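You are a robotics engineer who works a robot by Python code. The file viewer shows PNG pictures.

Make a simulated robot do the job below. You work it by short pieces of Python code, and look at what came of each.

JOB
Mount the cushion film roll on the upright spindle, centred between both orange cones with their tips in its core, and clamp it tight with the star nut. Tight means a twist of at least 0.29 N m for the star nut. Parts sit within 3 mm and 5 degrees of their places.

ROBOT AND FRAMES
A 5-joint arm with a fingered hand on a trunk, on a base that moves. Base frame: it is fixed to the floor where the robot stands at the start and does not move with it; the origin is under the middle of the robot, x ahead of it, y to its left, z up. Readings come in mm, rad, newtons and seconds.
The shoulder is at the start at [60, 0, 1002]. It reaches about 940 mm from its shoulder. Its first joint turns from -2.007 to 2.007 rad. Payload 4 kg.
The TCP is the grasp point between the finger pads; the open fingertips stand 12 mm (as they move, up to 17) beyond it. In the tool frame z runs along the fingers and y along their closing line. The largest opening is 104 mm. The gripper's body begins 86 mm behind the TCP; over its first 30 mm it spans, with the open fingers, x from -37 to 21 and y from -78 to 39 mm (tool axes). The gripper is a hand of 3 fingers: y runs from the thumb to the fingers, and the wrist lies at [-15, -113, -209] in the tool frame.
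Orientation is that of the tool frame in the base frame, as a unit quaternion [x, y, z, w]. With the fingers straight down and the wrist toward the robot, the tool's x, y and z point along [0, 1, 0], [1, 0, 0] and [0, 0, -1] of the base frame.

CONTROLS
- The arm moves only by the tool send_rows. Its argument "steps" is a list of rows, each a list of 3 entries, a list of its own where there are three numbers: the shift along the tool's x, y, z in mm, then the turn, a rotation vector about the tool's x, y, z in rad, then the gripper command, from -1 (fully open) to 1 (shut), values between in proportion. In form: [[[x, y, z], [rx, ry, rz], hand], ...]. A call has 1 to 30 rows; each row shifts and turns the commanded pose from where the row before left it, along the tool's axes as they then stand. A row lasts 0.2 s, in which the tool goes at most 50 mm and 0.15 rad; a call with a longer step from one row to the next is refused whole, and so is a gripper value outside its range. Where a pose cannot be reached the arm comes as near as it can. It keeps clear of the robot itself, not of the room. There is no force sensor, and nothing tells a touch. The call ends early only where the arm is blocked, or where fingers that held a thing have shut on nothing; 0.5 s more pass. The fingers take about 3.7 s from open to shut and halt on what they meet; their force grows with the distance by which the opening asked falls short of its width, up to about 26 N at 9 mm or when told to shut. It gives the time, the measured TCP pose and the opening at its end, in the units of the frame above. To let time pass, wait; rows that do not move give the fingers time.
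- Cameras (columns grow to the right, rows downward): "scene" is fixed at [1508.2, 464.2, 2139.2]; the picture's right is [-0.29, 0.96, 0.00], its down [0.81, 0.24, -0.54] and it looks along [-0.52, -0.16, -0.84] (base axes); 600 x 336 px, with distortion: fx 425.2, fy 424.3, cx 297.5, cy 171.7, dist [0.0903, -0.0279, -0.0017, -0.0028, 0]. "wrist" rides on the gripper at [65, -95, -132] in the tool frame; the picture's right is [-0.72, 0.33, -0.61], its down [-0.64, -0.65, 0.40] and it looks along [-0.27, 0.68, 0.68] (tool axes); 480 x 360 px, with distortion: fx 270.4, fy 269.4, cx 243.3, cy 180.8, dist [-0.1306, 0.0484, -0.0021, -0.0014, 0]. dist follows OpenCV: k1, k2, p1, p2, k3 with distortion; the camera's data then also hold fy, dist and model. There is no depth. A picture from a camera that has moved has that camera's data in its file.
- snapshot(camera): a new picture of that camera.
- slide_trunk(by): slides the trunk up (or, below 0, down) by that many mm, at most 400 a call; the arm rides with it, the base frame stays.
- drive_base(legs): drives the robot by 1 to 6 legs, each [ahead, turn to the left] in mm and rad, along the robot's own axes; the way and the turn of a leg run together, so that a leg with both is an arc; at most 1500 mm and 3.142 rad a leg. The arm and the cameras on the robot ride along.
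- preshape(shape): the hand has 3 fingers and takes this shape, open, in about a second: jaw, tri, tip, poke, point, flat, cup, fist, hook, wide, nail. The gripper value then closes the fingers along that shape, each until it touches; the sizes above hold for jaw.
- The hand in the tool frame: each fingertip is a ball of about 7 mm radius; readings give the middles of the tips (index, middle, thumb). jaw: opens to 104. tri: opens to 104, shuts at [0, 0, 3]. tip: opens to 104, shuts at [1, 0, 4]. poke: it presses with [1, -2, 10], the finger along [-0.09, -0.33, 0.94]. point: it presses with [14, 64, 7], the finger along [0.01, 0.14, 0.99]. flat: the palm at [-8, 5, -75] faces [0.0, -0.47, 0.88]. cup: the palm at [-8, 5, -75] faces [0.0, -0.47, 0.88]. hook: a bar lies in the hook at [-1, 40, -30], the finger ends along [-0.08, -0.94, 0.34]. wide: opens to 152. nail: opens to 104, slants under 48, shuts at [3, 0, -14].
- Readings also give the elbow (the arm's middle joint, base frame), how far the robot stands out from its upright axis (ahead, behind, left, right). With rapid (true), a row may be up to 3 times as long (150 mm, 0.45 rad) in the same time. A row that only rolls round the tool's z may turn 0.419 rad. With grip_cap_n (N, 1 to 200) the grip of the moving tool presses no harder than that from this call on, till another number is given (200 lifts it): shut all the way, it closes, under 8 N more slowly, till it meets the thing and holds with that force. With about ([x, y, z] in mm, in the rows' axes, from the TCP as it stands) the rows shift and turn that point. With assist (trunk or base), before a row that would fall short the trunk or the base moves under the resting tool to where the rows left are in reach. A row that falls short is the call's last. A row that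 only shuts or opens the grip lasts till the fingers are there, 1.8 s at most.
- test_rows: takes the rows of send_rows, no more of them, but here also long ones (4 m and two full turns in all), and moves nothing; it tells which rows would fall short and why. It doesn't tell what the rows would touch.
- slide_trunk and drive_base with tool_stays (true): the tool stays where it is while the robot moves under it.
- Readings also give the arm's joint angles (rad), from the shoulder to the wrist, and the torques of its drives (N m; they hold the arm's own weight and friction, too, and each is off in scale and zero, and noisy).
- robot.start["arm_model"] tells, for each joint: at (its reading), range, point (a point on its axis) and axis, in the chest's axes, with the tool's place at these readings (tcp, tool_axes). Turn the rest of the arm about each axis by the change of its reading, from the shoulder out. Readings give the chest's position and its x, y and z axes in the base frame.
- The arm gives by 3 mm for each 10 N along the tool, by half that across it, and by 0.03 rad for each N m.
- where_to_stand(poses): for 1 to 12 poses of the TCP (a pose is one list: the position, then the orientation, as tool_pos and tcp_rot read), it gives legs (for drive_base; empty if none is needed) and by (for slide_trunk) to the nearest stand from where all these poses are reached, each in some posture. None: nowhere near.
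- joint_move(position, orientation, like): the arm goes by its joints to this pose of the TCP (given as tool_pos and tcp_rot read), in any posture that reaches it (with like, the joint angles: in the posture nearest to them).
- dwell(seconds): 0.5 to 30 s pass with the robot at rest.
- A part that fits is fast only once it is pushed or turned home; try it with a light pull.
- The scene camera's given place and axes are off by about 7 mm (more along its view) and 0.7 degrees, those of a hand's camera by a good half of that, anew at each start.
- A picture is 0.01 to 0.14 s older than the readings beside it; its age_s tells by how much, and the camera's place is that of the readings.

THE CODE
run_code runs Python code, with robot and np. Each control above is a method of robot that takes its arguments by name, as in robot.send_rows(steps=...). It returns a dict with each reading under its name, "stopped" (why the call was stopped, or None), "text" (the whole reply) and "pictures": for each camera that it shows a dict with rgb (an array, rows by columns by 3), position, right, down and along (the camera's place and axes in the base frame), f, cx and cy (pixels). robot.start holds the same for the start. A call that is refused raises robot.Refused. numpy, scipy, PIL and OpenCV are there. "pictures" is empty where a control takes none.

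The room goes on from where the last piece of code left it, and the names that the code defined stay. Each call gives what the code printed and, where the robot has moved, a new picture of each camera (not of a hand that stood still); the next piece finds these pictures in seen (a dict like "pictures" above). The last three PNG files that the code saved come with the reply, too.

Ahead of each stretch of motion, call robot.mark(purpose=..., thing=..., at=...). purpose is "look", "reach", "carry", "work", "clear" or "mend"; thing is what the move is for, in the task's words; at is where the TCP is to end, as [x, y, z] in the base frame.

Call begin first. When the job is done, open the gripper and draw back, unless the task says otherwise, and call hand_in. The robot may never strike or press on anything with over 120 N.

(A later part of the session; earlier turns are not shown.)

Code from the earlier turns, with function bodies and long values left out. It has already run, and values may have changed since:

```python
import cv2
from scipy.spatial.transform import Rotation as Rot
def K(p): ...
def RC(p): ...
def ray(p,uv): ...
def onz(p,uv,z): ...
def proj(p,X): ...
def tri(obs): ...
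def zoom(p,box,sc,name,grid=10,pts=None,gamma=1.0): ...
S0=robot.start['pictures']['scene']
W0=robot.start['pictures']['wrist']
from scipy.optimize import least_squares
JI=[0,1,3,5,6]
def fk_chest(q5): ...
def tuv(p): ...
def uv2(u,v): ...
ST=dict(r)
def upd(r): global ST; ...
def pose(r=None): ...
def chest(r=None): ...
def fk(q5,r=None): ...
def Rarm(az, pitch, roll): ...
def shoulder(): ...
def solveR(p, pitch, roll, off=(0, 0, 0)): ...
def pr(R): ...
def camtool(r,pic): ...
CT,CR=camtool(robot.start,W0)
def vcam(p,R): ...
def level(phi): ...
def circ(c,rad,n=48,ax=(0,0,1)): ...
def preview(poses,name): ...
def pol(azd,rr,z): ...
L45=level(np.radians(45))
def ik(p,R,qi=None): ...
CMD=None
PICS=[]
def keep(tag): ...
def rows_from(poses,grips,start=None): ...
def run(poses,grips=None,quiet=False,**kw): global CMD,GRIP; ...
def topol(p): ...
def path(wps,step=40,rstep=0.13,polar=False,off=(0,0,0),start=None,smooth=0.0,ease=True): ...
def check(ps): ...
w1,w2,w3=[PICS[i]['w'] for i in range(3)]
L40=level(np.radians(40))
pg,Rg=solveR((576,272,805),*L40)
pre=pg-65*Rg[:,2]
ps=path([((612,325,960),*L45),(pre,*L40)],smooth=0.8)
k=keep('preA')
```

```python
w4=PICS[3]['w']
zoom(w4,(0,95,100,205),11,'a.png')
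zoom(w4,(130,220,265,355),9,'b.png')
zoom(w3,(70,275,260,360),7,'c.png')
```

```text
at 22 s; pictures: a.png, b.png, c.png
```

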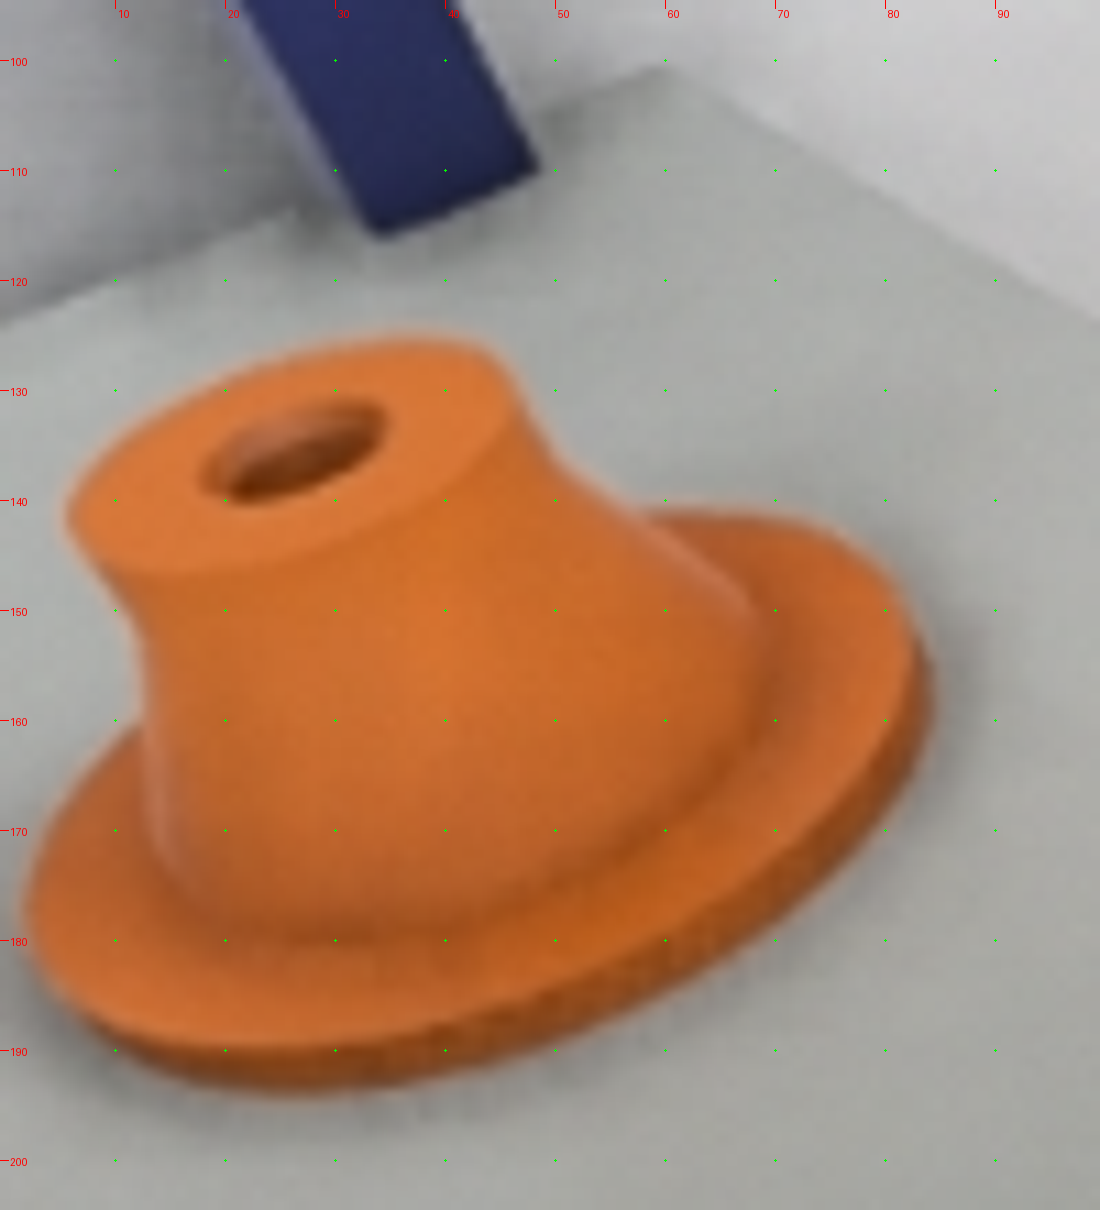

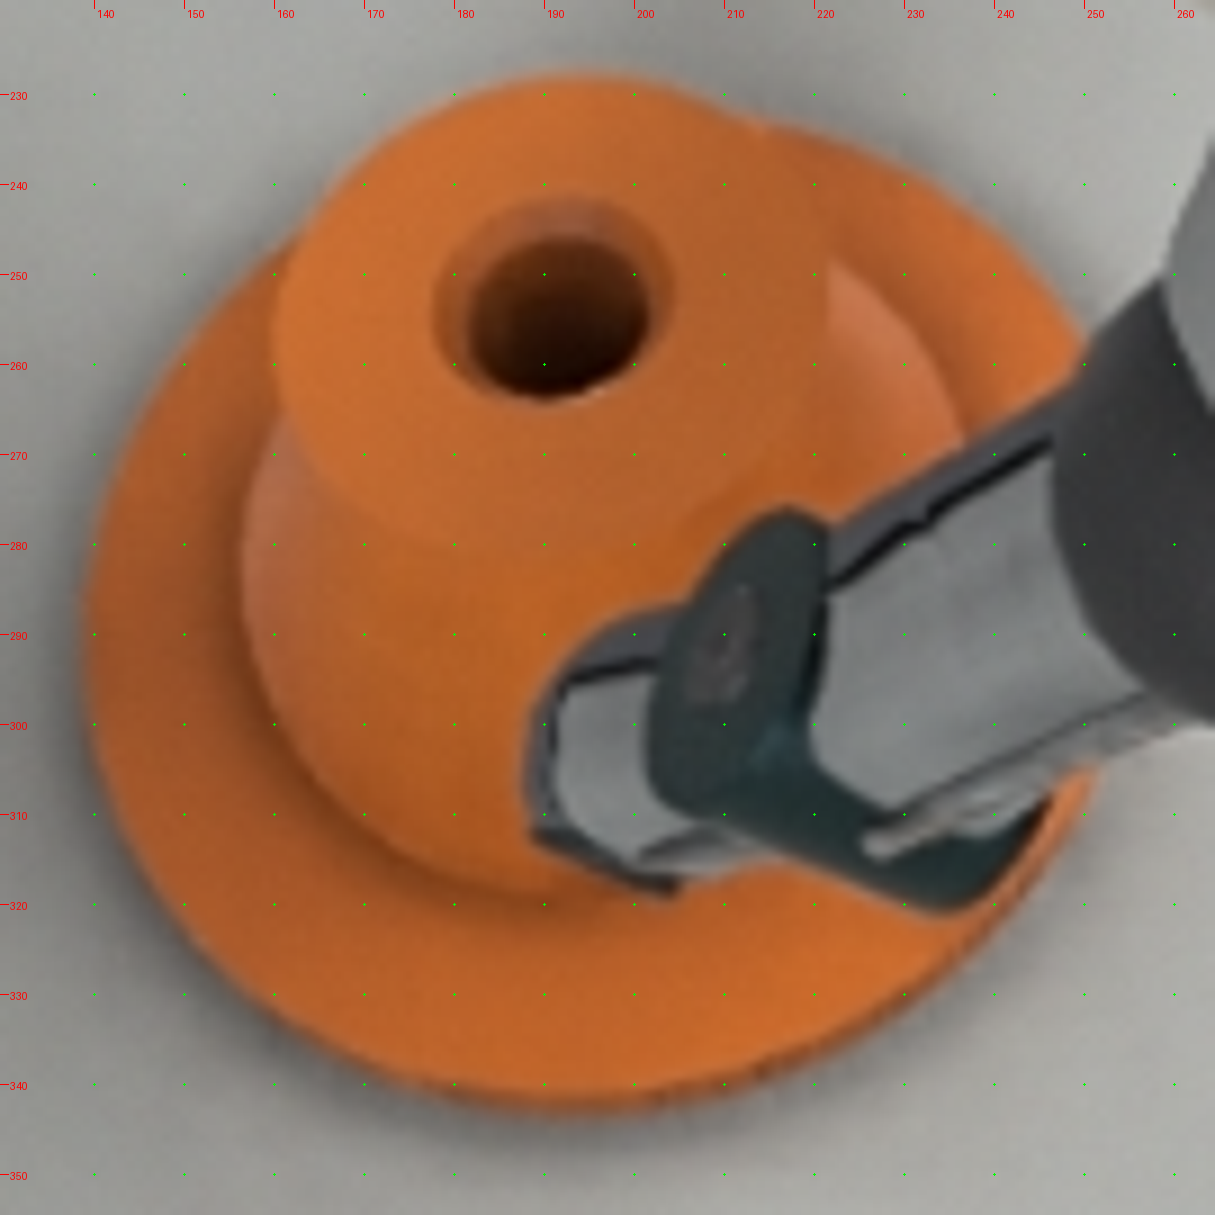

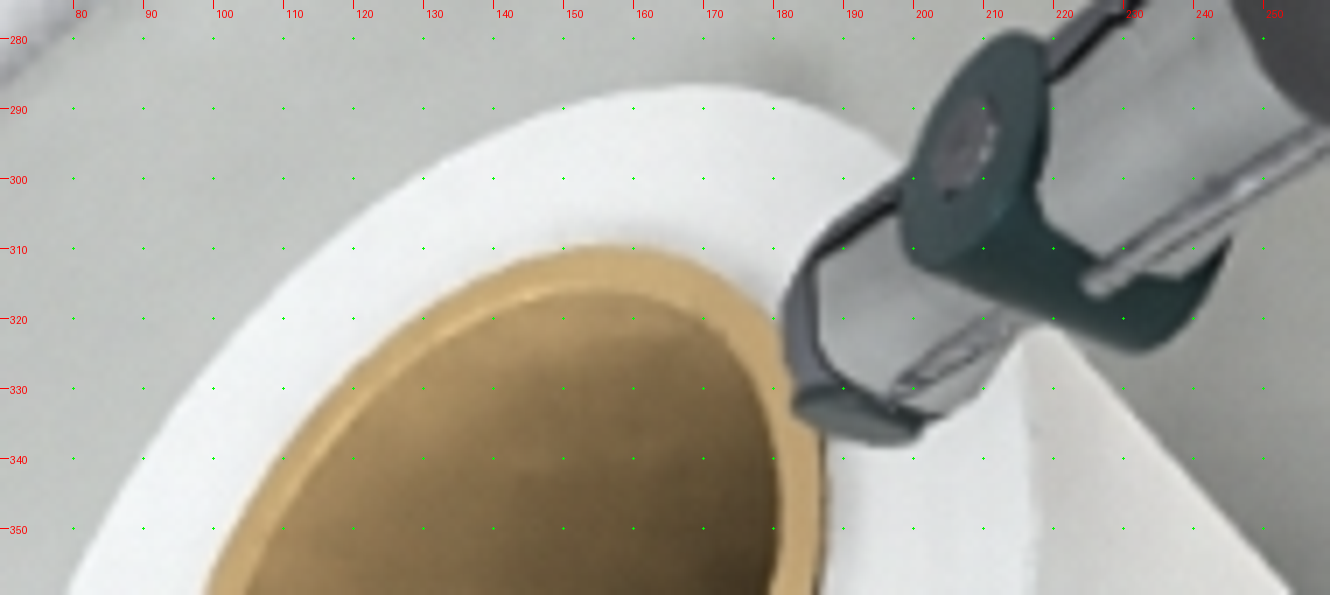

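```python
def Z(box,sc,pts): return np.array(pts,float).reshape(-1,2)/sc-0.5+np.array(box[:2])
CT0=np.array([65,-95,-132.]); CR0=CR@Rot.from_rotvec([0.0002,0.0013,-0.001]).as_matrix()
def best(k):
    st=k['st']; p1,R1=pose(st); p2,R2,_=fk(np.array(st['joint angles'])[JI],st); R3=RC(k['w'])@CR0.T; p3=k['w']['position']-R3@CT0
    return (p1+p2+p3)/3,Rot.from_matrix([R1,R2,R3]).mean().as_matrix()
PAR={};OBS=[]
def par(n,v,s):
    v=np.atleast_1d(np.array(v,float)); PAR[n]=dict(v=v.copy(),p=v.copy(),s=np.broadcast_to(np.array(s,float),v.shape).copy())
par('he',[0]*6,[3,3,3,.007,.007,.007]); par('sc',[0]*6,[8,8,8,.012,.012,.012])
def tool(X,i):
    p,R=PICS[i]['best']; d=X['n%d'%i]; return p+d[:3],R@cv2.Rodrigues(d[3:])[0]
def cam(X,i):
    if i=='s':
        d=X['sc']; return S0['position']+d[:3],RS0@cv2.Rodrigues(d[3:])[0],S0
    d=X['he']; t,M=CT0+d[:3],CR0@cv2.Rodrigues(d[3:])[0]
    if i=='t': return t,M,W0
    p,R=tool(X,i); return p+R@t,R@M,W0
RS0=RC(S0)
def pj(c,P):
    Q=(np.atleast_2d(P)-c[0])@c[1]; x=Q[:,0]/Q[:,2];y=Q[:,1]/Q[:,2]; I=c[2]; k1,k2,p1,p2,_=I['dist']; r2=x*x+y*y; f=1+k1*r2+k2*r2*r2
    return np.c_[I['f']*(x*f+2*p1*x*y+p2*(r2+2*x*x))+I['cx'],I['fy']*(y*f+p1*(r2+2*y*y)+2*p2*x*y)+I['cy']]
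def need(i):
    if not isinstance(i,str) and 'n%d'%i not in PAR: PICS[i]['best']=best(PICS[i]); par('n%d'%i,[0]*6,[.5,.5,.5,.001,.001,.001])
def opt_(i,fn,uv,s=0.5,name=''): need(i); OBS.append(('p',i,fn,np.array(uv,float).reshape(2),s,name))
def ocirc(i,fn,uv,s=0.5,name=''): need(i); OBS.append(('c',i,fn,np.array(uv,float).reshape(-1,2),s,name))
def oline(i,fn,uv,s=0.5,name=''): need(i); OBS.append(('l',i,fn,np.array(uv,float).reshape(-1,2),s,name))
def pdist(poly,uv):
    a=poly;b=np.roll(poly,-1,0);d=b-a;L=(d*d).sum(1)
    t=np.clip(((uv[:,None]-a)*d).sum(2)/L,0,1); e=uv[:,None]-(a+t[...,None]*d); D=np.hypot(e[...,0],e[...,1]); j=D.argmin(1); ii=np.arange(len(uv))
    return D[ii,j]*np.sign(d[j,0]*e[ii,j,1]-d[j,1]*e[ii,j,0])
def ores(X,o,c):
    g=o[2](X)
    if o[0]=='p': return pj(c,np.array(g,float))[0]-o[3]
    if o[0]=='c': return pdist(pj(c,circ(g[0],g[1],72,*g[2:])),o[3])
    I=dict(c[2]);I.update(right=c[1][:,0],down=c[1][:,1],along=c[1][:,2]); d=np.atleast_2d(ray(I,o[3]))
    ax=np.array(g[2] if len(g)>2 else [0,0,1.]); n=np.cross(d,ax); sn=np.linalg.norm(n,axis=1); v=np.array(g[0])-c[0]; rng=np.linalg.norm(np.cross(v,ax))/sn
    return (np.abs(n@v)/sn-g[1])/rng*I['f']
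def cur(): return {n:(d['v'] if len(d['v'])>1 else d['v'][0]) for n,d in PAR.items()}
class Track(dict):
    def __getitem__(s,k): s.used.add(k); return dict.__getitem__(s,k)
def solve(show=None,verbose=True):
    names=list(PAR); sl={};n=0
    for k in names: sl[k]=slice(n,n+len(PAR[k]['v']));n=sl[k].stop
    x0=np.concatenate([PAR[k]['v'] for k in names]);xp=np.concatenate([PAR[k]['p'] for k in names]);xs=np.concatenate([PAR[k]['s'] for k in names])
    def un(x): return {k:(x[sl[k]] if sl[k].stop-sl[k].start>1 else x[sl[k].start]) for k in names}
    deps=[]
    for o in OBS:
        T=Track(un(x0));T.used=set(); ores(T,o,cam(T,o[1])); deps.append(T.used)
    def f(x):
        X=un(x); return np.concatenate([ores(X,o,cam(X,o[1]))/o[4] for o in OBS]+[(x-xp)/xs])
    def jac(x):
        X=un(x); r0=[ores(X,o,cam(X,o[1])) for o in OBS]; off=np.r_[0,np.cumsum([len(a) for a in r0])]; J=np.zeros((off[-1]+n,n)); J[off[-1]:]=np.diag(1/xs)
        for k in names:
            for j in range(sl[k].start,sl[k].stop):
                h=1e-6; y=x.copy();y[j]+=h;Y=un(y); cc={}
                for m,o in enumerate(OBS):
                    if k in deps[m]:
                        if o[1] not in cc: cc[o[1]]=cam(Y,o[1])
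                        J[off[m]:off[m+1],j]=(ores(Y,o,cc[o[1]])-r0[m])/h/o[4]
        return J
    s=least_squares(f,x0,jac,x_scale='jac',loss='soft_l1',f_scale=2.5,max_nfev=25,ftol=1e-5)
    sd=np.sqrt(np.diag(np.linalg.inv(s.jac.T@s.jac)))
    for k in names:
        PAR[k]['v']=s.x[sl[k]].copy()
        if (show is None and not(k[0]=='n' and k[1:].isdigit())) or (show and k in show): print(k,np.round(s.x[sl[k]],4).tolist(),'+-',sd[sl[k]])
    X=cur(); print('cost',s.cost)
    if verbose:
        for o in OBS:
            e=ores(X,o,cam(X,o[1]))
            if np.abs(e).max()>2*o[4]: print('  res',o[1],o[5],e.round(1))
    return X
par('zt',755,30);par('A',[576,272],50);par('B',[702,0],50);par('hc',50,20);par('hf',6,5);par('rn',24,10);par('rf',54,10);par('rch',11,5);par('rt',40,10);par('rb',8.5,5);par('dch',3,3)
par('S',[1090,458],50);par('ztip',1030,50);par('zcol',790,50);par('rcol',30,10);par('zsh',993,50);par('rs',8,4);par('rst',6,4)
par('Rl',[795,335],50);par('zr',943,50);par('rr',70,10);par('rco',42,10);par('rci',38,10);par('dco',1,3);par('post',[700,-190,700,-170],80)
top=lambda n,r:(lambda X:(np.r_[X[n],X['zt']+X['hc']],X[r]))
flt=lambda n,r='rf':(lambda X:(np.r_[X[n],X['zt']+X['hf']],X[r]))
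flb=lambda n:(lambda X:(np.r_[X[n],X['zt']],X['rf']))
b=(130,220)
ocirc(3,top('A','rn'),Z(b,9,[(273,340),(290,255),(340,178),(420,113),(500,80),(580,70),(660,80),(720,104),(828,300),(300,440),(715,495)]),name='Atop')
ocirc(3,top('A','rch'),Z(b,9,[(433,310),(470,235),(560,197),(640,220),(676,285),(630,375),(545,405),(465,375)]),name='Ach')
ocirc(3,lambda X:(np.r_[X['A'],X['zt']+X['hc']-X['dch']],X['rb']),Z(b,9,[(469,325),(500,265),(565,238),(625,258),(650,310)]),name='Abore')
ocirc(3,flt('A'),Z(b,9,[(250,280),(160,390),(100,520),(83,650),(110,810),(300,1028),(450,1083),(600,1092),(800,1048),(950,950),(850,148),(950,196),(1040,280)]),name='Afl')
ocirc(3,flb('A'),Z(b,9,[(450,1103),(580,1116),(750,1090)]),name='Aflb')
ocirc(3,flt('A','rt'),Z(b,9,[(240,570),(270,700),(350,810),(480,885),(900,320),(955,415)]),1.0,name='Art')
b=(0,95)
ocirc(3,top('B','rn'),Z(b,11,[(66,515),(120,440),(220,378),(330,343),(420,335),(490,352),(515,400),(440,485),(300,552),(180,574),(100,560)]),name='Btop')
ocirc(3,top('B','rch'),Z(b,11,[(198,478),(260,422),(350,398),(390,420),(330,480),(245,505)]),name='Bch')
ocirc(3,flt('B'),Z(b,11,[(720,508),(830,530),(900,600),(912,670),(840,795),(680,925),(450,1022),(250,1047),(100,1015),(24,910),(70,795)]),name='Bfl')
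ocirc(3,flb('B'),Z(b,11,[(935,705),(870,835),(700,970),(480,1065),(280,1096),(150,1070)]),name='Bflb')
b=(295,245)
ocirc(2,top('A','rn'),Z(b,12,[(350,375),(420,418),(510,432),(610,408),(690,335),(713,250),(685,165)]),name='Atop')
ocirc(2,flt('A'),Z(b,12,[(113,490),(145,630),(300,795),(560,862),(760,820),(900,700),(980,490),(945,330),(850,205),(740,140)]),name='Afl')
ocirc(2,flb('A'),Z(b,12,[(400,860),(560,886),(720,858)]),name='Aflb')
b=(185,192)
opt_(2,lambda X:np.r_[X['B'],X['zt']+X['hc']],Z(b,16,[(376,272)]),name='Bh')
ocirc(2,top('B','rn'),Z(b,16,[(210,320),(250,235),(350,160),(450,135),(520,155)]),name='Btop')
ocirc(2,flt('B'),Z(b,16,[(670,228),(800,275),(875,430),(790,650),(600,775),(420,812),(230,765),(155,630),(195,495)]),name='Bfl')
ocirc(2,flb('B'),Z(b,16,[(420,850),(620,805),(800,680),(890,500)]),name='Bflb')
opt_(0,lambda X:np.r_[X['B'],X['zt']+X['hc']],Z((430,110),16,[(682,276)]),0.7,name='Bh')
opt_('s',lambda X:np.r_[X['A'],X['zt']+X['hc']],(320,147.1),name='Ah');opt_('s',lambda X:np.r_[X['B'],X['zt']+X['hc']],(242.6,156.6),name='Bh')
b=(180,120)
ocirc('s',flt('B'),Z(b,7,[(354,315),(551,310),(520,250),(375,262)]),name='Bfl');ocirc('s',flb('B'),Z(b,7,[(450,399)]))
ocirc('s',flt('A'),Z(b,7,[(883,245),(1077,243),(905,195),(1050,190)]),name='Afl')
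rtop=lambda r,d=0:(lambda X:(np.r_[X['Rl'],X['zr']+d*X['dco']],X[r]))
ocirc('s',rtop('rr'),Z(b,7,[(857,430),(900,342),(1000,306),(1110,345),(1155,435),(1110,530),(1010,563),(900,525)]),name='Rt')
ocirc('s',rtop('rco',1),Z(b,7,[(912,430),(1003,350),(1099,432),(1008,513)]),name='Rco')
ocirc('s',lambda X:(np.r_[X['Rl'],X['zt']+X['dco']],X['rr']),Z(b,7,[(880,695),(990,748),(1090,703)]),0.7,name='Rb')
b=(70,275)
ocirc(2,rtop('rr'),Z(b,7,[(75,580),(160,425),(290,278),(440,165),(590,100),(700,85),(800,100),(880,142),(1030,450),(1035,550)]),name='Rt')
ocirc(2,rtop('rco',1),Z(b,7,[(210,580),(290,432),(400,320),(510,260),(610,244),(700,262),(770,315),(822,480),(820,570)]),name='Rco')
ocirc(2,rtop('rci',1),Z(b,7,[(255,580),(330,440),(440,342),(530,300),(600,291),(690,315),(755,390),(779,490),(772,580)]),name='Rci')
opt_(0,lambda X:np.r_[X['S'],X['ztip']],(192.3,208.6),name='tip');opt_(1,lambda X:np.r_[X['S'],X['ztip']],(114.4,259.8),name='tip')
col=lambda X:(np.r_[X['S'],X['zcol']],X['rcol'])
ocirc(0,col,Z((140,170),6,[(618,905),(645,970),(720,1003),(800,965),(836,885),(810,815),(740,784)]),name='col')
ocirc(1,col,Z((60,200),6,[(833,940),(900,832),(965,815),(1030,845),(1057,915)]),name='col')
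ocirc('s',col,Z((290,250),12,[(433,485),(470,400),(530,371),(640,420),(663,490),(635,570),(555,603),(470,565)]),name='col')
shaft=lambda X:(np.r_[X['S'],900],X['rs']);stud=lambda X:(np.r_[X['S'],900],X['rst'])
oline(0,shaft,Z((140,170),6,[(400,452),(500,607),(470,405),(560,560),(720,830)]),name='shaft');oline(0,stud,Z((140,170),6,[(310,290),(355,365),(370,255),(410,325)]),name='stud')
oline(1,shaft,Z((60,200),6,[(480,575),(650,730),(540,500),(700,660),(920,865),(820,875)]),name='shaft');oline(1,stud,Z((60,200),6,[(340,432),(410,497),(400,378),(455,437)]),name='stud')
opt_(0,lambda X:np.r_[X['S'],X['zsh']],(207,233.3),1,name='sh');opt_(1,lambda X:np.r_[X['S'],X['zsh']],(136.3,282.3),1,name='sh')
opt_('t',lambda X:[5.9,48.6,3.1],Z((130,140),7,[(841,276)]),0.7,'idx');opt_('t',lambda X:[-10.9,48.9,4.9],Z((130,140),7,[(947,372)]),0.7,'mid')
opt_('t',lambda X:[-10.8,58.6,4.7],Z((140,170),6,[(770,88)]),0.7,'mid')
import time;t=time.time();X=solve();print(time.time()-t)
```

```text
he [0.1656, -2.1444, -1.2671, 0.0019, 0.0049, 0.0046] +- [0.646 1.339 1.547 0.002 0.003 0.002]
sc [4.9348, 1.1627, 3.7985, -0.0057, -0.0017, 0.0048] +- [6.143 5.423 5.274 0.004 0.004 0.004]
zt [750.799] +- [2.548]
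A [574.7591, 270.5624] +- [1.037 1.848]
B [700.2097, -0.1328] +- [1.387 3.009]
hc [55.7478] +- [0.474]
hf [7.4553] +- [0.444]
rn [25.0732] +- [0.166]
rf [55.1213] +- [0.285]
rch [10.8077] +- [0.152]
rt [38.0299] +- [0.446]
rb [8.2225] +- [0.282]
dch [3.3604] +- [0.722]
S [1087.862, 459.3017] +- [1.579 1.986]
ztip [1032.6842] +- [1.791]
zcol [783.3358] +- [3.414]
rcol [29.8408] +- [0.31]
zsh [994.7778] +- [2.184]
rs [7.6747] +- [0.205]
rst [5.8228] +- [0.195]
Rl [805.4004, 336.3653] +- [0.932 2.01 ]
zr [951.6245] +- [1.988]
rr [69.4155] +- [0.474]
rco [44.2287] +- [0.36]
rci [37.7714] +- [0.341]
dco [2.1285] +- [0.377]
post [700.0, -190.0, 700.0, -170.0] +- [80. 80. 80. 80.]
cost 36.50709986244408
  res 2 Bfl [ 0.2 -0.3 -0.3  1.1  0.6 -0.1 -0.4  0.  -0.1]
0.7463531494140625
at 22 s; pictures: none, as the robot has not moved
```

```python
BIAS=np.array([0,-1,-1.7])
OFFG=np.array([-1.2,0,3.7])
gA=np.r_[X['A'],X['zt']+X['hc']-8.5]
robot.mark(purpose='reach',thing='lower orange cone',at=gA.tolist())
ps=path([(gA-BIAS,*L40)],off=OFFG,step=22); check(ps)
run(ps,-0.6); k=keep('atA')
def overlay(k,objs,box,sc,name,X_=None,gamma=1.0):
    X_=X_ or cur(); p,R=best(k); t,M,_=cam(X_,'t'); c=(p+R@t,R@M,W0)
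    zoom(k['w'],box,sc,name,10 if sc>4 else 20,pts=np.vstack([pj(c,o) for o in objs]),gamma=gamma)
def cone_pts(c,ax=(0,0,1)):
    ax=np.array(ax,float);c=np.array(c,float); return [circ(c+ax*X['hc'],X['rn'],48,ax),circ(c+ax*X['hc'],X['rch'],24,ax),circ(c+ax*X['hf'],X['rf'],72,ax)]
overlay(k,cone_pts(np.r_[X['A'],X['zt']]),(160,160,380,340),6,'a.png')
p,R=best(k); print(p+np.array(ST['fingertips'])@R.T, p+R@OFFG)
```

```text
4 rows; worst 0 qmin [ 1.348  0.404  2.197 -0.531  0.949] qmax [ 1.394  0.563  2.286 -0.46   0.949]
t 23.0 pos [574.6 272.4 799.8] err [ 0.845 -0.221 -3.553] rot [-0.001 -0.001  0.002] w 83.5 tq [ -0.03 -19.51  -4.68  -0.67   0.02] None {"joints allow a turn about the tool's z of": [0.0, 0.0]}
[[543.645 233.584 802.391]
 [535.35  241.864 790.217]
 [611.646 304.72  798.43 ]] [575.351 270.765 797.387]
at 23 s; pictures: scene, wrist, a.png
```

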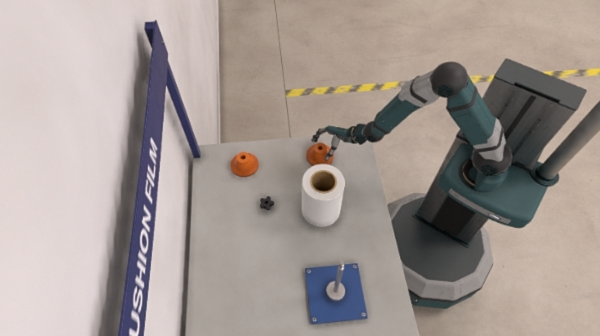

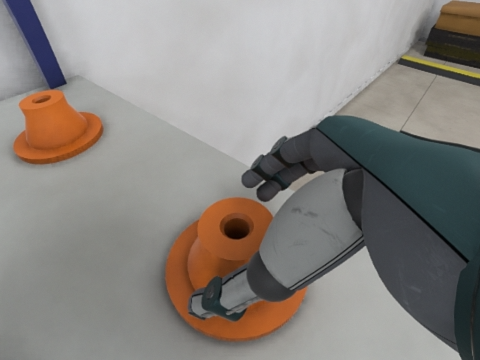

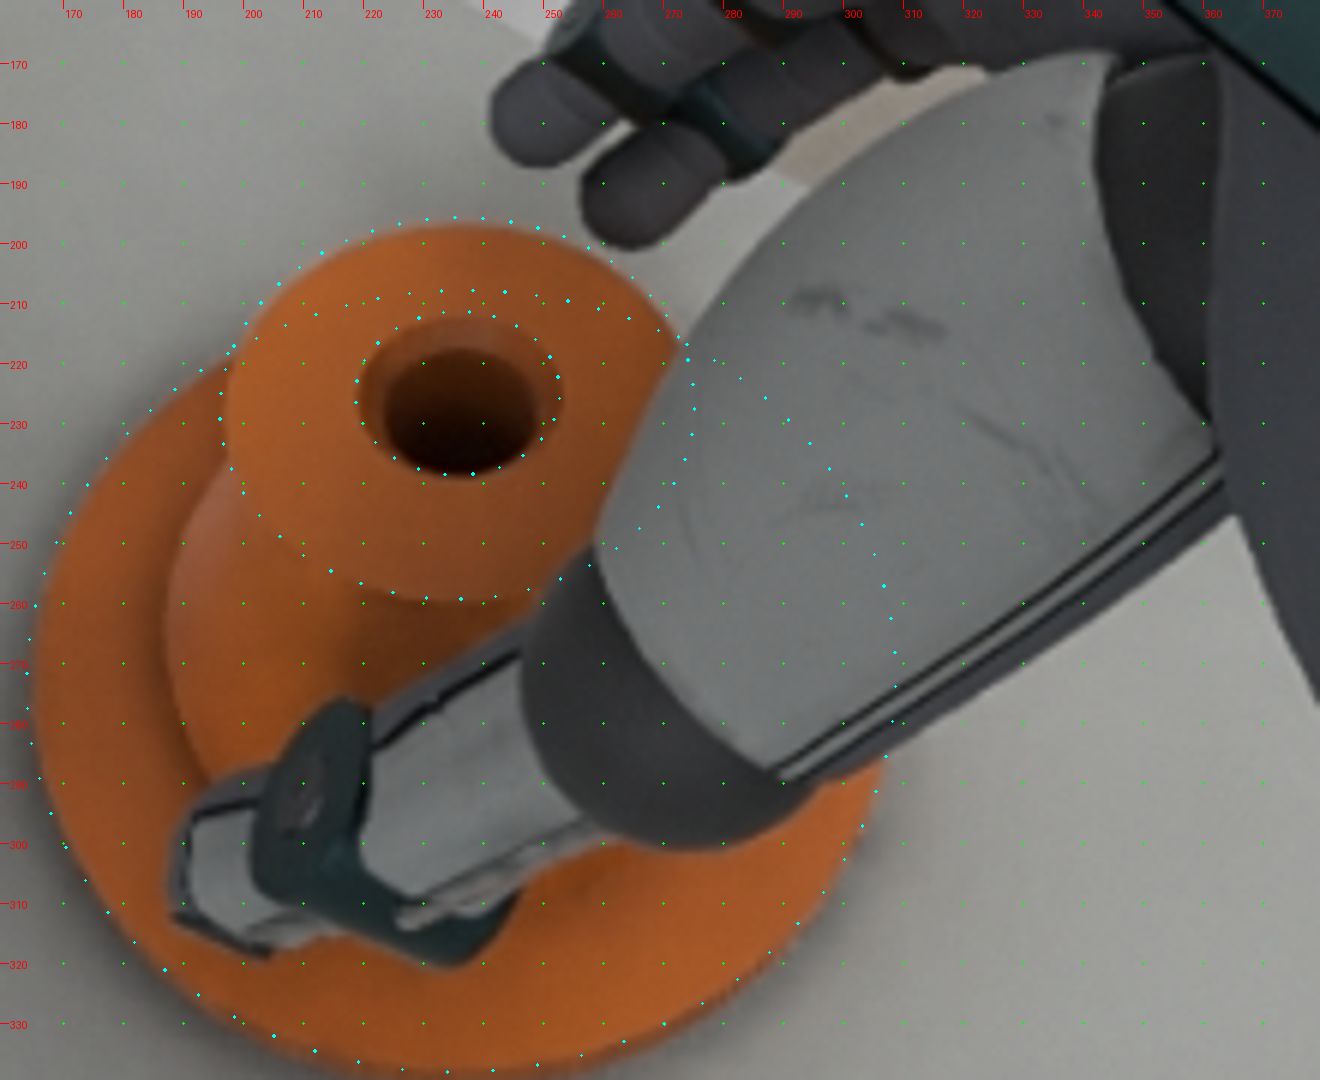

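```python
from scipy.ndimage import map_coordinates
def snap(rgb,uv,rad=2.5,thr=8,mask=None,closed=True):
    uv=np.array(uv); tg=(np.roll(uv,-1,0)-np.roll(uv,1,0)) if closed else np.gradient(uv,axis=0); nrm=np.c_[tg[:,1],-tg[:,0]];nrm/=np.linalg.norm(nrm,axis=1)[:,None]
    s=np.arange(-rad-1,rad+1.01,0.1); out=[]; H,W=rgb.shape[:2]
    P=uv[:,None]+nrm[:,None]*s[None,:,None]
    I=np.stack([map_coordinates(rgb[...,c].astype(float),[P[...,1],P[...,0]],order=3,mode='nearest') for c in range(3)],-1)
    for i in range(len(uv)):
        if not(3<uv[i,0]<W-4 and 3<uv[i,1]<H-4): continue
        if mask is not None and mask[int(uv[i,1]),int(uv[i,0])]: continue
        g=np.linalg.norm(I[i,20:]-I[i,:-20],axis=1)/2; j=g.argmax()
        if g[j]>thr and 2<j<len(g)-3: out.append(P[i,j+10])
    return np.array(out).reshape(-1,2)
def polymask(*polys):
    m=np.zeros((360,480),np.uint8)
    for p in polys: cv2.fillPoly(m,[np.array(p,np.int32)],1)
    return cv2.dilate(m,np.ones((7,7),np.uint8))
def autoc(i,fn,mask=None,n=20,rad=2.5,thr=8,s=0.6,name='',ci=None,rgb=None):
    need(i); X_=cur(); g=fn(X_); ci=i if ci is None else ci
    e=snap(PICS[i]['w']['rgb'] if rgb is None else rgb,pj(cam(X_,ci),circ(g[0],g[1],n,*g[2:])),rad,thr,mask)
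    if len(e): ocirc(ci,fn,e,s,name)
    return e
HM=polymask([(187,312),(190,293),(214,276),(258,250),(275,212),(300,182),(256,195),(241,178),(280,135),(325,115),(480,148),(480,360),(460,360),(390,300),(365,245),(280,302),(235,322)])
E=[autoc(4,top('A','rn'),HM),autoc(4,flt('A'),HM),autoc(4,top('B','rn'),HM),autoc(4,flt('B'),HM,rad=2),autoc(4,top('B','rch'),HM,n=8)]
zoom(PICS[4]['w'],(0,60,330,360),4,'a.png',0,np.vstack(E))
X=solve(['he','A','B','zt','hc','hf','S','ztip'])
p,R=tool(X,4); print(p+R@OFFG-np.r_[X['A'],X['zt']+X['hc']])
```

```text
he [0.0989, -2.2284, -1.1392, 0.0027, 0.0053, 0.0055] +- [0.605 1.243 1.451 0.001 0.002 0.002]
zt [750.18] +- [2.117]
A [574.6343, 270.5419] +- [0.913 1.581]
B [699.8043, -0.9424] +- [1.279 2.546]
hc [55.896] +- [0.442]
hf [7.5768] +- [0.409]
S [1088.3226, 458.8341] +- [1.494 1.844]
ztip [1032.3877] +- [1.669]
cost 52.30038056287185
  res 2 Bfl [ 0.2 -0.3 -0.3  1.2  0.6 -0.1 -0.3  0.1 -0. ]
  res 4  [-0.3  0.  -0.1 -0.1 -0.  -0.1 -0.3  1.4  0.  -0.6 -0.4]
  res 4  [ 0.1  0.1 -0.  -0.5 -0.5 -0.4  1.5  1.3  0.1 -0.9]
[ 0.785 -0.101 -8.263]
at 23 s; pictures: a.png
```

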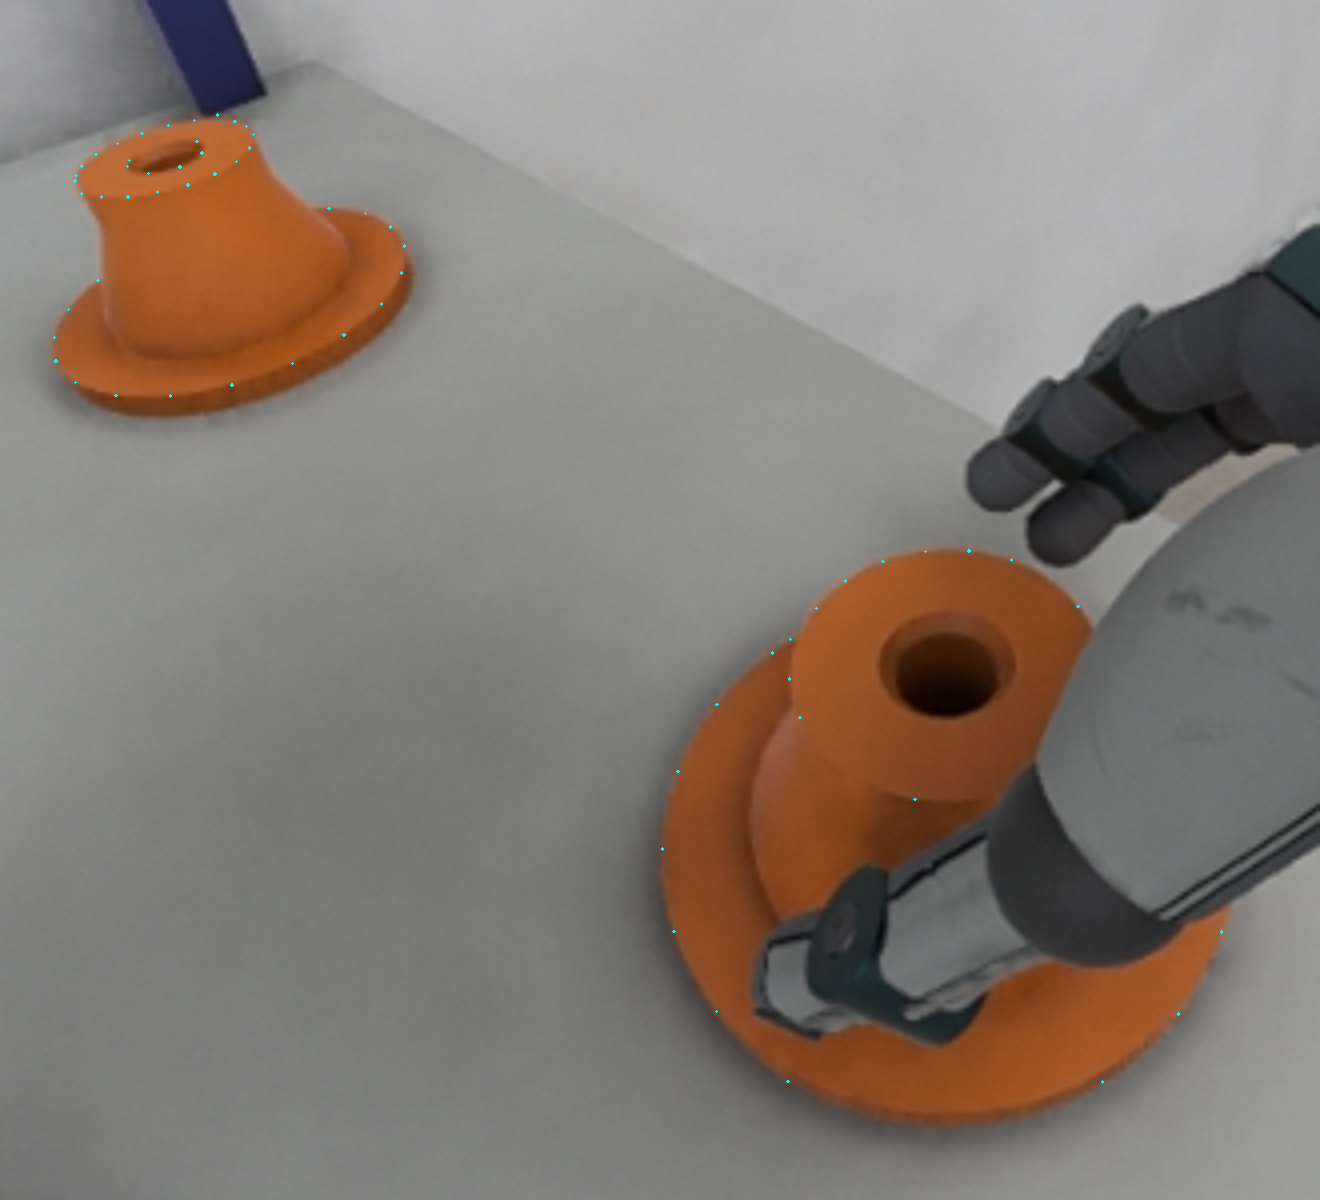

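```python
run([CMD],1.0); print(ST['fingertips']); k=keep('gripA')
zoom(k['w'],(150,160,330,345),5,'a.png')
if 40<ST['grip_width']<60:
    robot.mark(purpose='carry',thing='lower orange cone',at=[1088,459,835])
    ps=path([(CMD[0]+[3,3,70],*L40)],step=30); run(ps); print(ST['fingertips']); k=keep('liftA')
    zoom(k['w'],(150,160,330,345),5,'b.png')
```

```text
t 25.3 pos [575.3 272.6 802.4] err [ 1.545 -0.021 -0.953] rot [-0.001 -0.001  0.002] w 43.8 tq [ -0.37 -19.14  -3.74  -0.41  -0.08] None {"joints allow a turn about the tool's z of": [0.0, 0.0]}
[[6.3, 27.1, 4.4], [-10.5, 31.5, 4.4], [0.4, -32.9, 3.0]]
t 26.5 pos [577.2 275.6 872.2] err [ 0.445 -0.021 -1.153] rot [ 0.005 -0.003 -0.002] w 42.7 tq [ -0.04 -19.11  -6.22  -0.92   0.02] None {"joints allow a turn about the tool's z of": [0.0, 0.0]}
[[6.3, 27.1, 4.4], [-10.5, 31.5, 4.4], [0.4, -32.9, 3.0]]
at 26 s; pictures: scene, wrist, a.png, b.png
```

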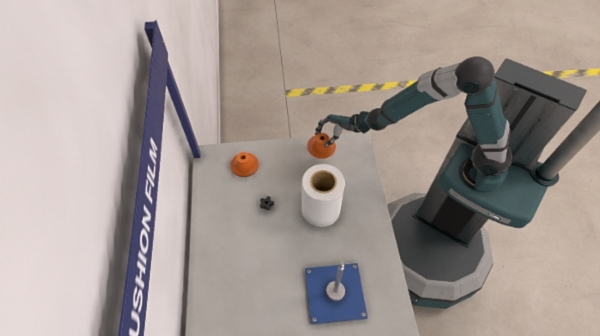

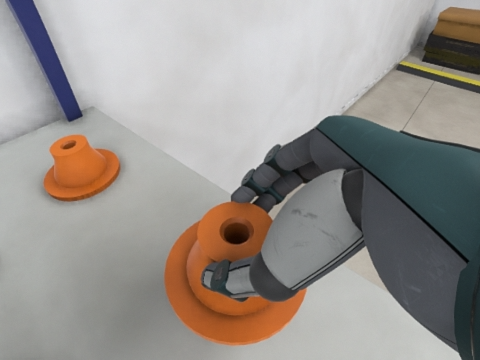

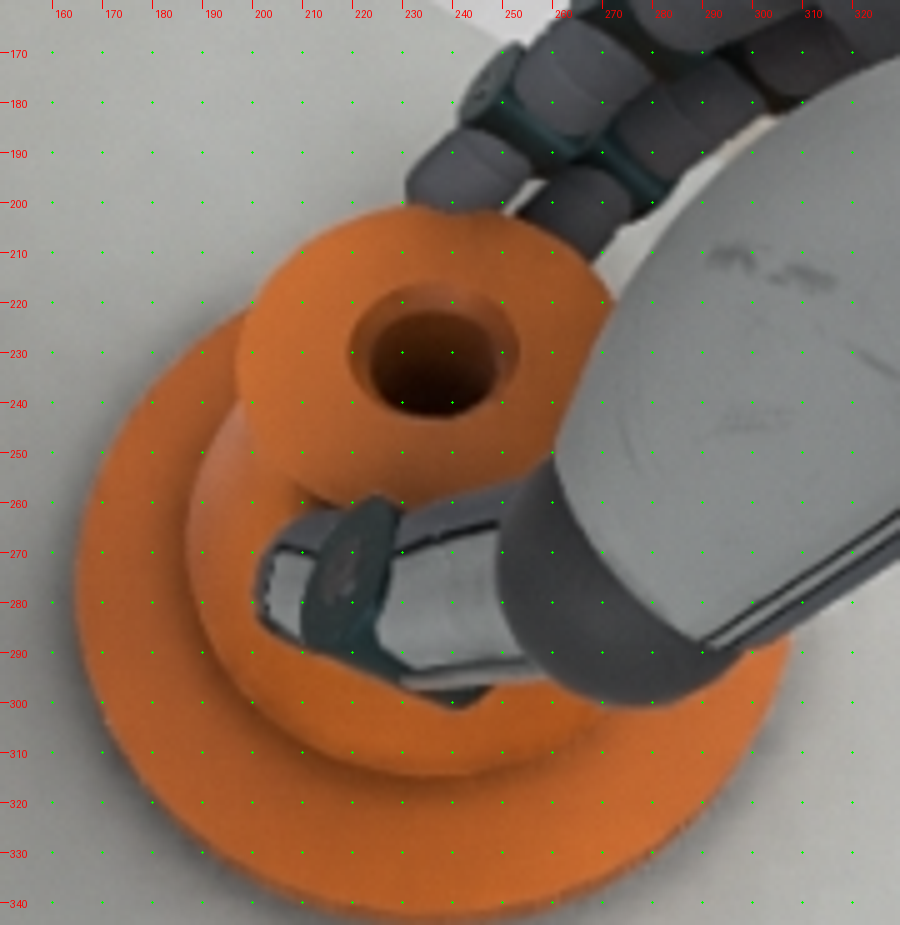

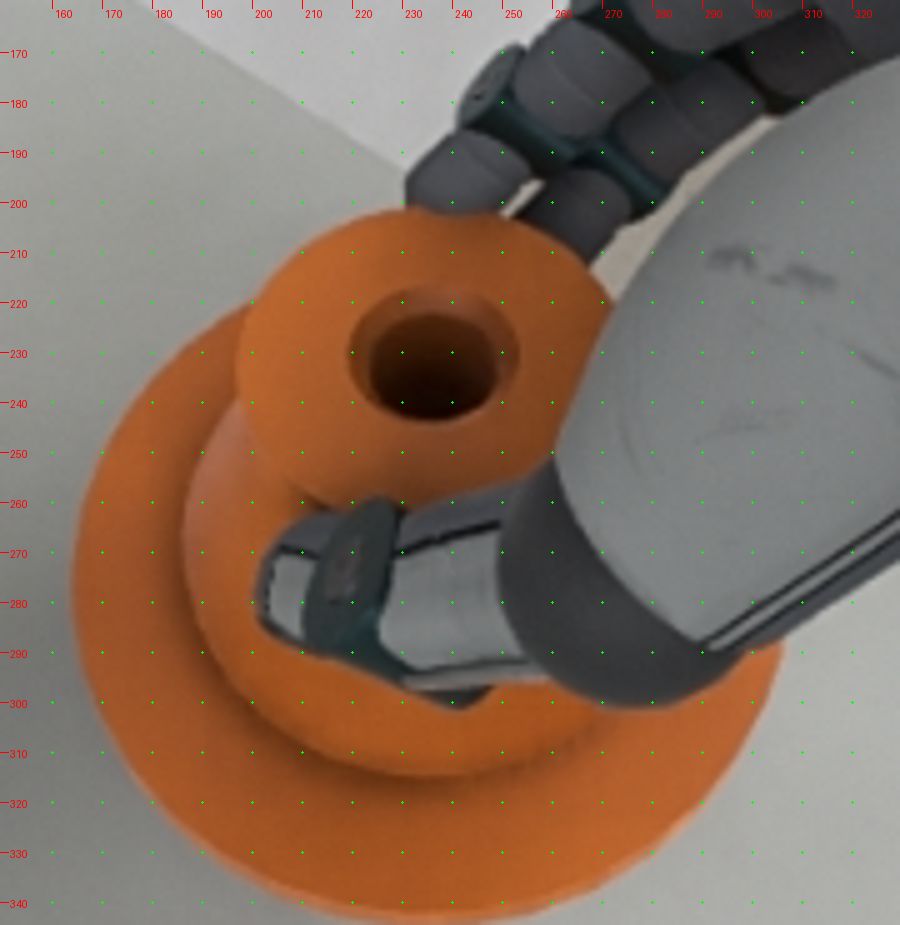

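```python
def inhand(name,c0,ax0):
    ax0=np.array(ax0,float);ax0/=np.linalg.norm(ax0); e1=np.cross(ax0,[0,1,0.]);e1/=np.linalg.norm(e1);e2=np.cross(ax0,e1)
    par(name,np.r_[c0,0,0],[20,20,20,.3,.3])
    def get(X):
        v=X[name]; a=ax0+v[3]*e1+v[4]*e2; return v[:3],a/np.linalg.norm(a)
    def C_(h,r):
        def fn(X):
            c,a=get(X); hh=h(X) if callable(h) else (X[h] if isinstance(h,str) else h); return c+a*hh,(X[r] if isinstance(r,str) else r),a
        return fn
    return get,C_
p,R=tool(X,4)
getA,CA=inhand('hA',R.T@(np.r_[X['A'],X['zt']-3]-p),R[2])
b=(150,160)
ocirc('t',CA('hc','rn'),Z(b,5,[(237,360),(255,293),(320,230),(400,208),(570,248),(606,290),(250,420)]),name='hAtop')
ocirc('t',CA('hc','rch'),Z(b,5,[(346,355),(375,303),(432,285),(495,305),(520,355),(490,405),(432,422),(375,405)]),name='hAch')
X=solve(['hA'],False)
HM2=polymask([(201,280),(208,262),(228,258),(258,250),(275,212),(250,203),(230,200),(245,170),(280,135),(325,115),(480,148),(480,360),(460,360),(390,300),(365,245),(280,302),(238,302)])
E=[autoc(6,CA('hf','rf'),HM2,ci='t',rad=4,n=28),autoc(6,top('B','rn'),HM2,n=12),autoc(6,flt('B'),HM2,rad=1.8)]
opt_('t',lambda X:[6.3,27.1,4.4],Z(b,5,[(453,183)]),0.9,'idx')
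X=solve(['hA','he','S','ztip'])
c,a=getA(X); p,R=best(PICS[6]); print(c,R@a,R@(c-OFFG))
for t in ST['fingertips']:
    d=np.array(t)-c; print(d@a,np.linalg.norm(d-(d@a)*a))
zoom(PICS[6]['w'],(0,100,330,360),4,'a.png',0,np.vstack(E))
```

```text
hA [-32.473, -1.6732, 41.5649, -0.0291, -0.0046] +- [1.309 2.459 2.169 0.019 0.023]
cost 54.613042589547725
he [0.0146, -2.6693, -1.3305, 0.0027, 0.0049, 0.0054] +- [0.569 1.191 1.427 0.001 0.002 0.002]
S [1088.3165, 459.2932] +- [1.483 1.799]
ztip [1032.3965] +- [1.643]
hA [-32.916, -2.5838, 40.0974, -0.0122, -0.0012] +- [0.899 1.528 1.764 0.004 0.007]
cost 87.87686846479616
  res 2 Bfl [ 0.2 -0.3 -0.2  1.2  0.6 -0.1 -0.3  0.1 -0. ]
  res 4  [-0.3  0.  -0.1 -0.1 -0.  -0.1 -0.2  1.4  0.  -0.5 -0.3]
  res 4  [ 0.1  0.1 -0.  -0.5 -0.5 -0.4  1.5  1.3  0.2 -0.9]
  res 4  [-0.1  0.  -0.1  0.   1.2  0.1 -0.  -0.2 -0.4 -0.3 -0.3 -0.4 -0.4  0.5 -0.1 -0.1 -0.2  0.1  0.1  0.1]
  res t  [-0.5 -0.5 -0.8 -1.1 -0.7  0.8  1.3  1.7  1.5  0.8 -1.  -1.  -1.3  0.4  0.3  0.1 -0.2]
  res 6  [ 2.1 -0.4 -0.4 -0.5 -0.2 -0.3 -0.2 -0.   0.1  0.1 -0.2]
  res 6  [-0.3 -0.4 -0.2 -0.3  1.5  1.5 -0.1  0.   0.   0.  -0.   0.1  0.  -0.2 -0.4 -0.2 -0.1]
[-32.916  -2.584  40.097] [-0.012  0.005  1.   ] [  1.361   2.598 -48.257]
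52.49177080984809 30.625866468318517
41.85761332945677 34.44458005196077
49.77788084100823 30.453453233015914
at 26 s; pictures: a.png
```

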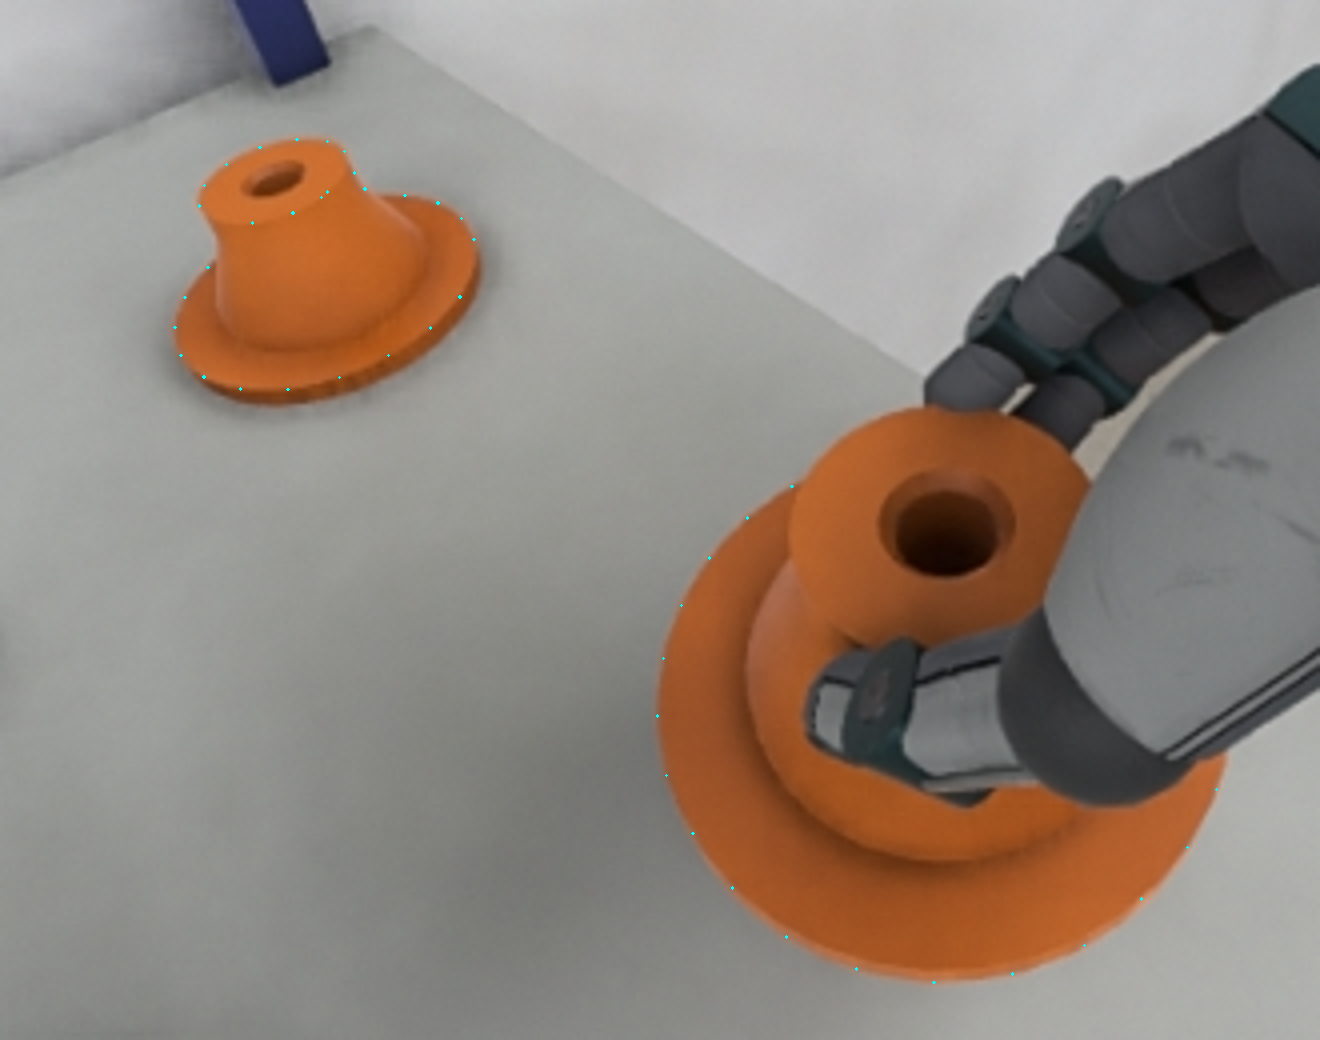

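```python
j=[m for m,o in enumerate(OBS) if o[1]=='t' and o[0]=='c' and o[5]==''][0]; e=OBS.pop(j)[3]
m=(e[:,1]>305)&(e[:,0]>180); ocirc('t',CA('hf','rf'),e[~m],0.6,'hAf'); ocirc('t',CA(0,'rf'),e[m],0.6,'hAfb')
X=solve(['hA','he','S','ztip'],False)
c,a=getA(X); p,R=best(PICS[6]); print(c,R@a,R@(c-OFFG)); print(topol(np.r_[X['S'],0]),topol(np.r_[X['Rl'],0]),topol(p))
ps=path([(pol(-90,575,1010),*L40),(pol(-70,595,1045),*L40),(pol(-46,618,1052),*L40)],polar=True,off=c,smooth=0.9); check(ps)
for p,R in ps: q=p+R@c; print(q.round(0),np.linalg.norm(q[:2]-X['Rl']).round(0))
OBJ=[circ(np.r_[X['B'],750],55),circ((842,140,775),25),circ(np.r_[X['Rl'],952],70),circ(np.r_[X['Rl'],952],38),circ(np.r_[X['S'],783],30),np.array([[*X['S'],z] for z in range(783,1033,5)])]
preview([ps[i] for i in (8,9,10,11,13,-1)],'a.png')
```

```text
he [0.0304, -2.729, -1.3626, 0.0028, 0.0049, 0.0054] +- [0.57  1.193 1.428 0.001 0.002 0.002]
S [1088.2881, 459.3346] +- [1.483 1.801]
ztip [1032.4381] +- [1.644]
hA [-33.3079, -1.3026, 41.5382, -0.0156, 0.004] +- [0.904 1.524 1.764 0.004 0.006]
cost 71.45408888187096
[-33.308  -1.303  41.538] [-0.01   0.011  1.   ] [  0.87    1.264 -49.618]
[-37.273 619.034   0.   ] [-67.114 540.024   0.   ] [-91.864 559.483 872.421]
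17 rows; worst 0.04 qmin [ 0.538  0.069  1.742 -0.298  0.949] qmax [1.34  0.323 2.204 0.338 0.949]
[580. 274. 840.] 234.0
[584. 270. 880.] 232.0
[587. 267. 919.] 229.0
[592. 264. 959.] 226.0
[606. 260. 995.] 214.0
[ 640.  257. 1016.] 184.0
[ 678.  257. 1024.] 150.0
[ 718.  260. 1031.] 117.0
[ 757.  266. 1037.] 86.0
[ 795.  274. 1043.] 63.0
[ 833.  285. 1046.] 58.0
[ 871.  299. 1047.] 75.0
[ 907.  315. 1048.] 104.0
[ 943.  334. 1049.] 137.0
[ 977.  354. 1050.] 172.0
[1009.  377. 1051.] 208.0
[1025.  390. 1052.] 226.0
at 26 s; pictures: a.png
```

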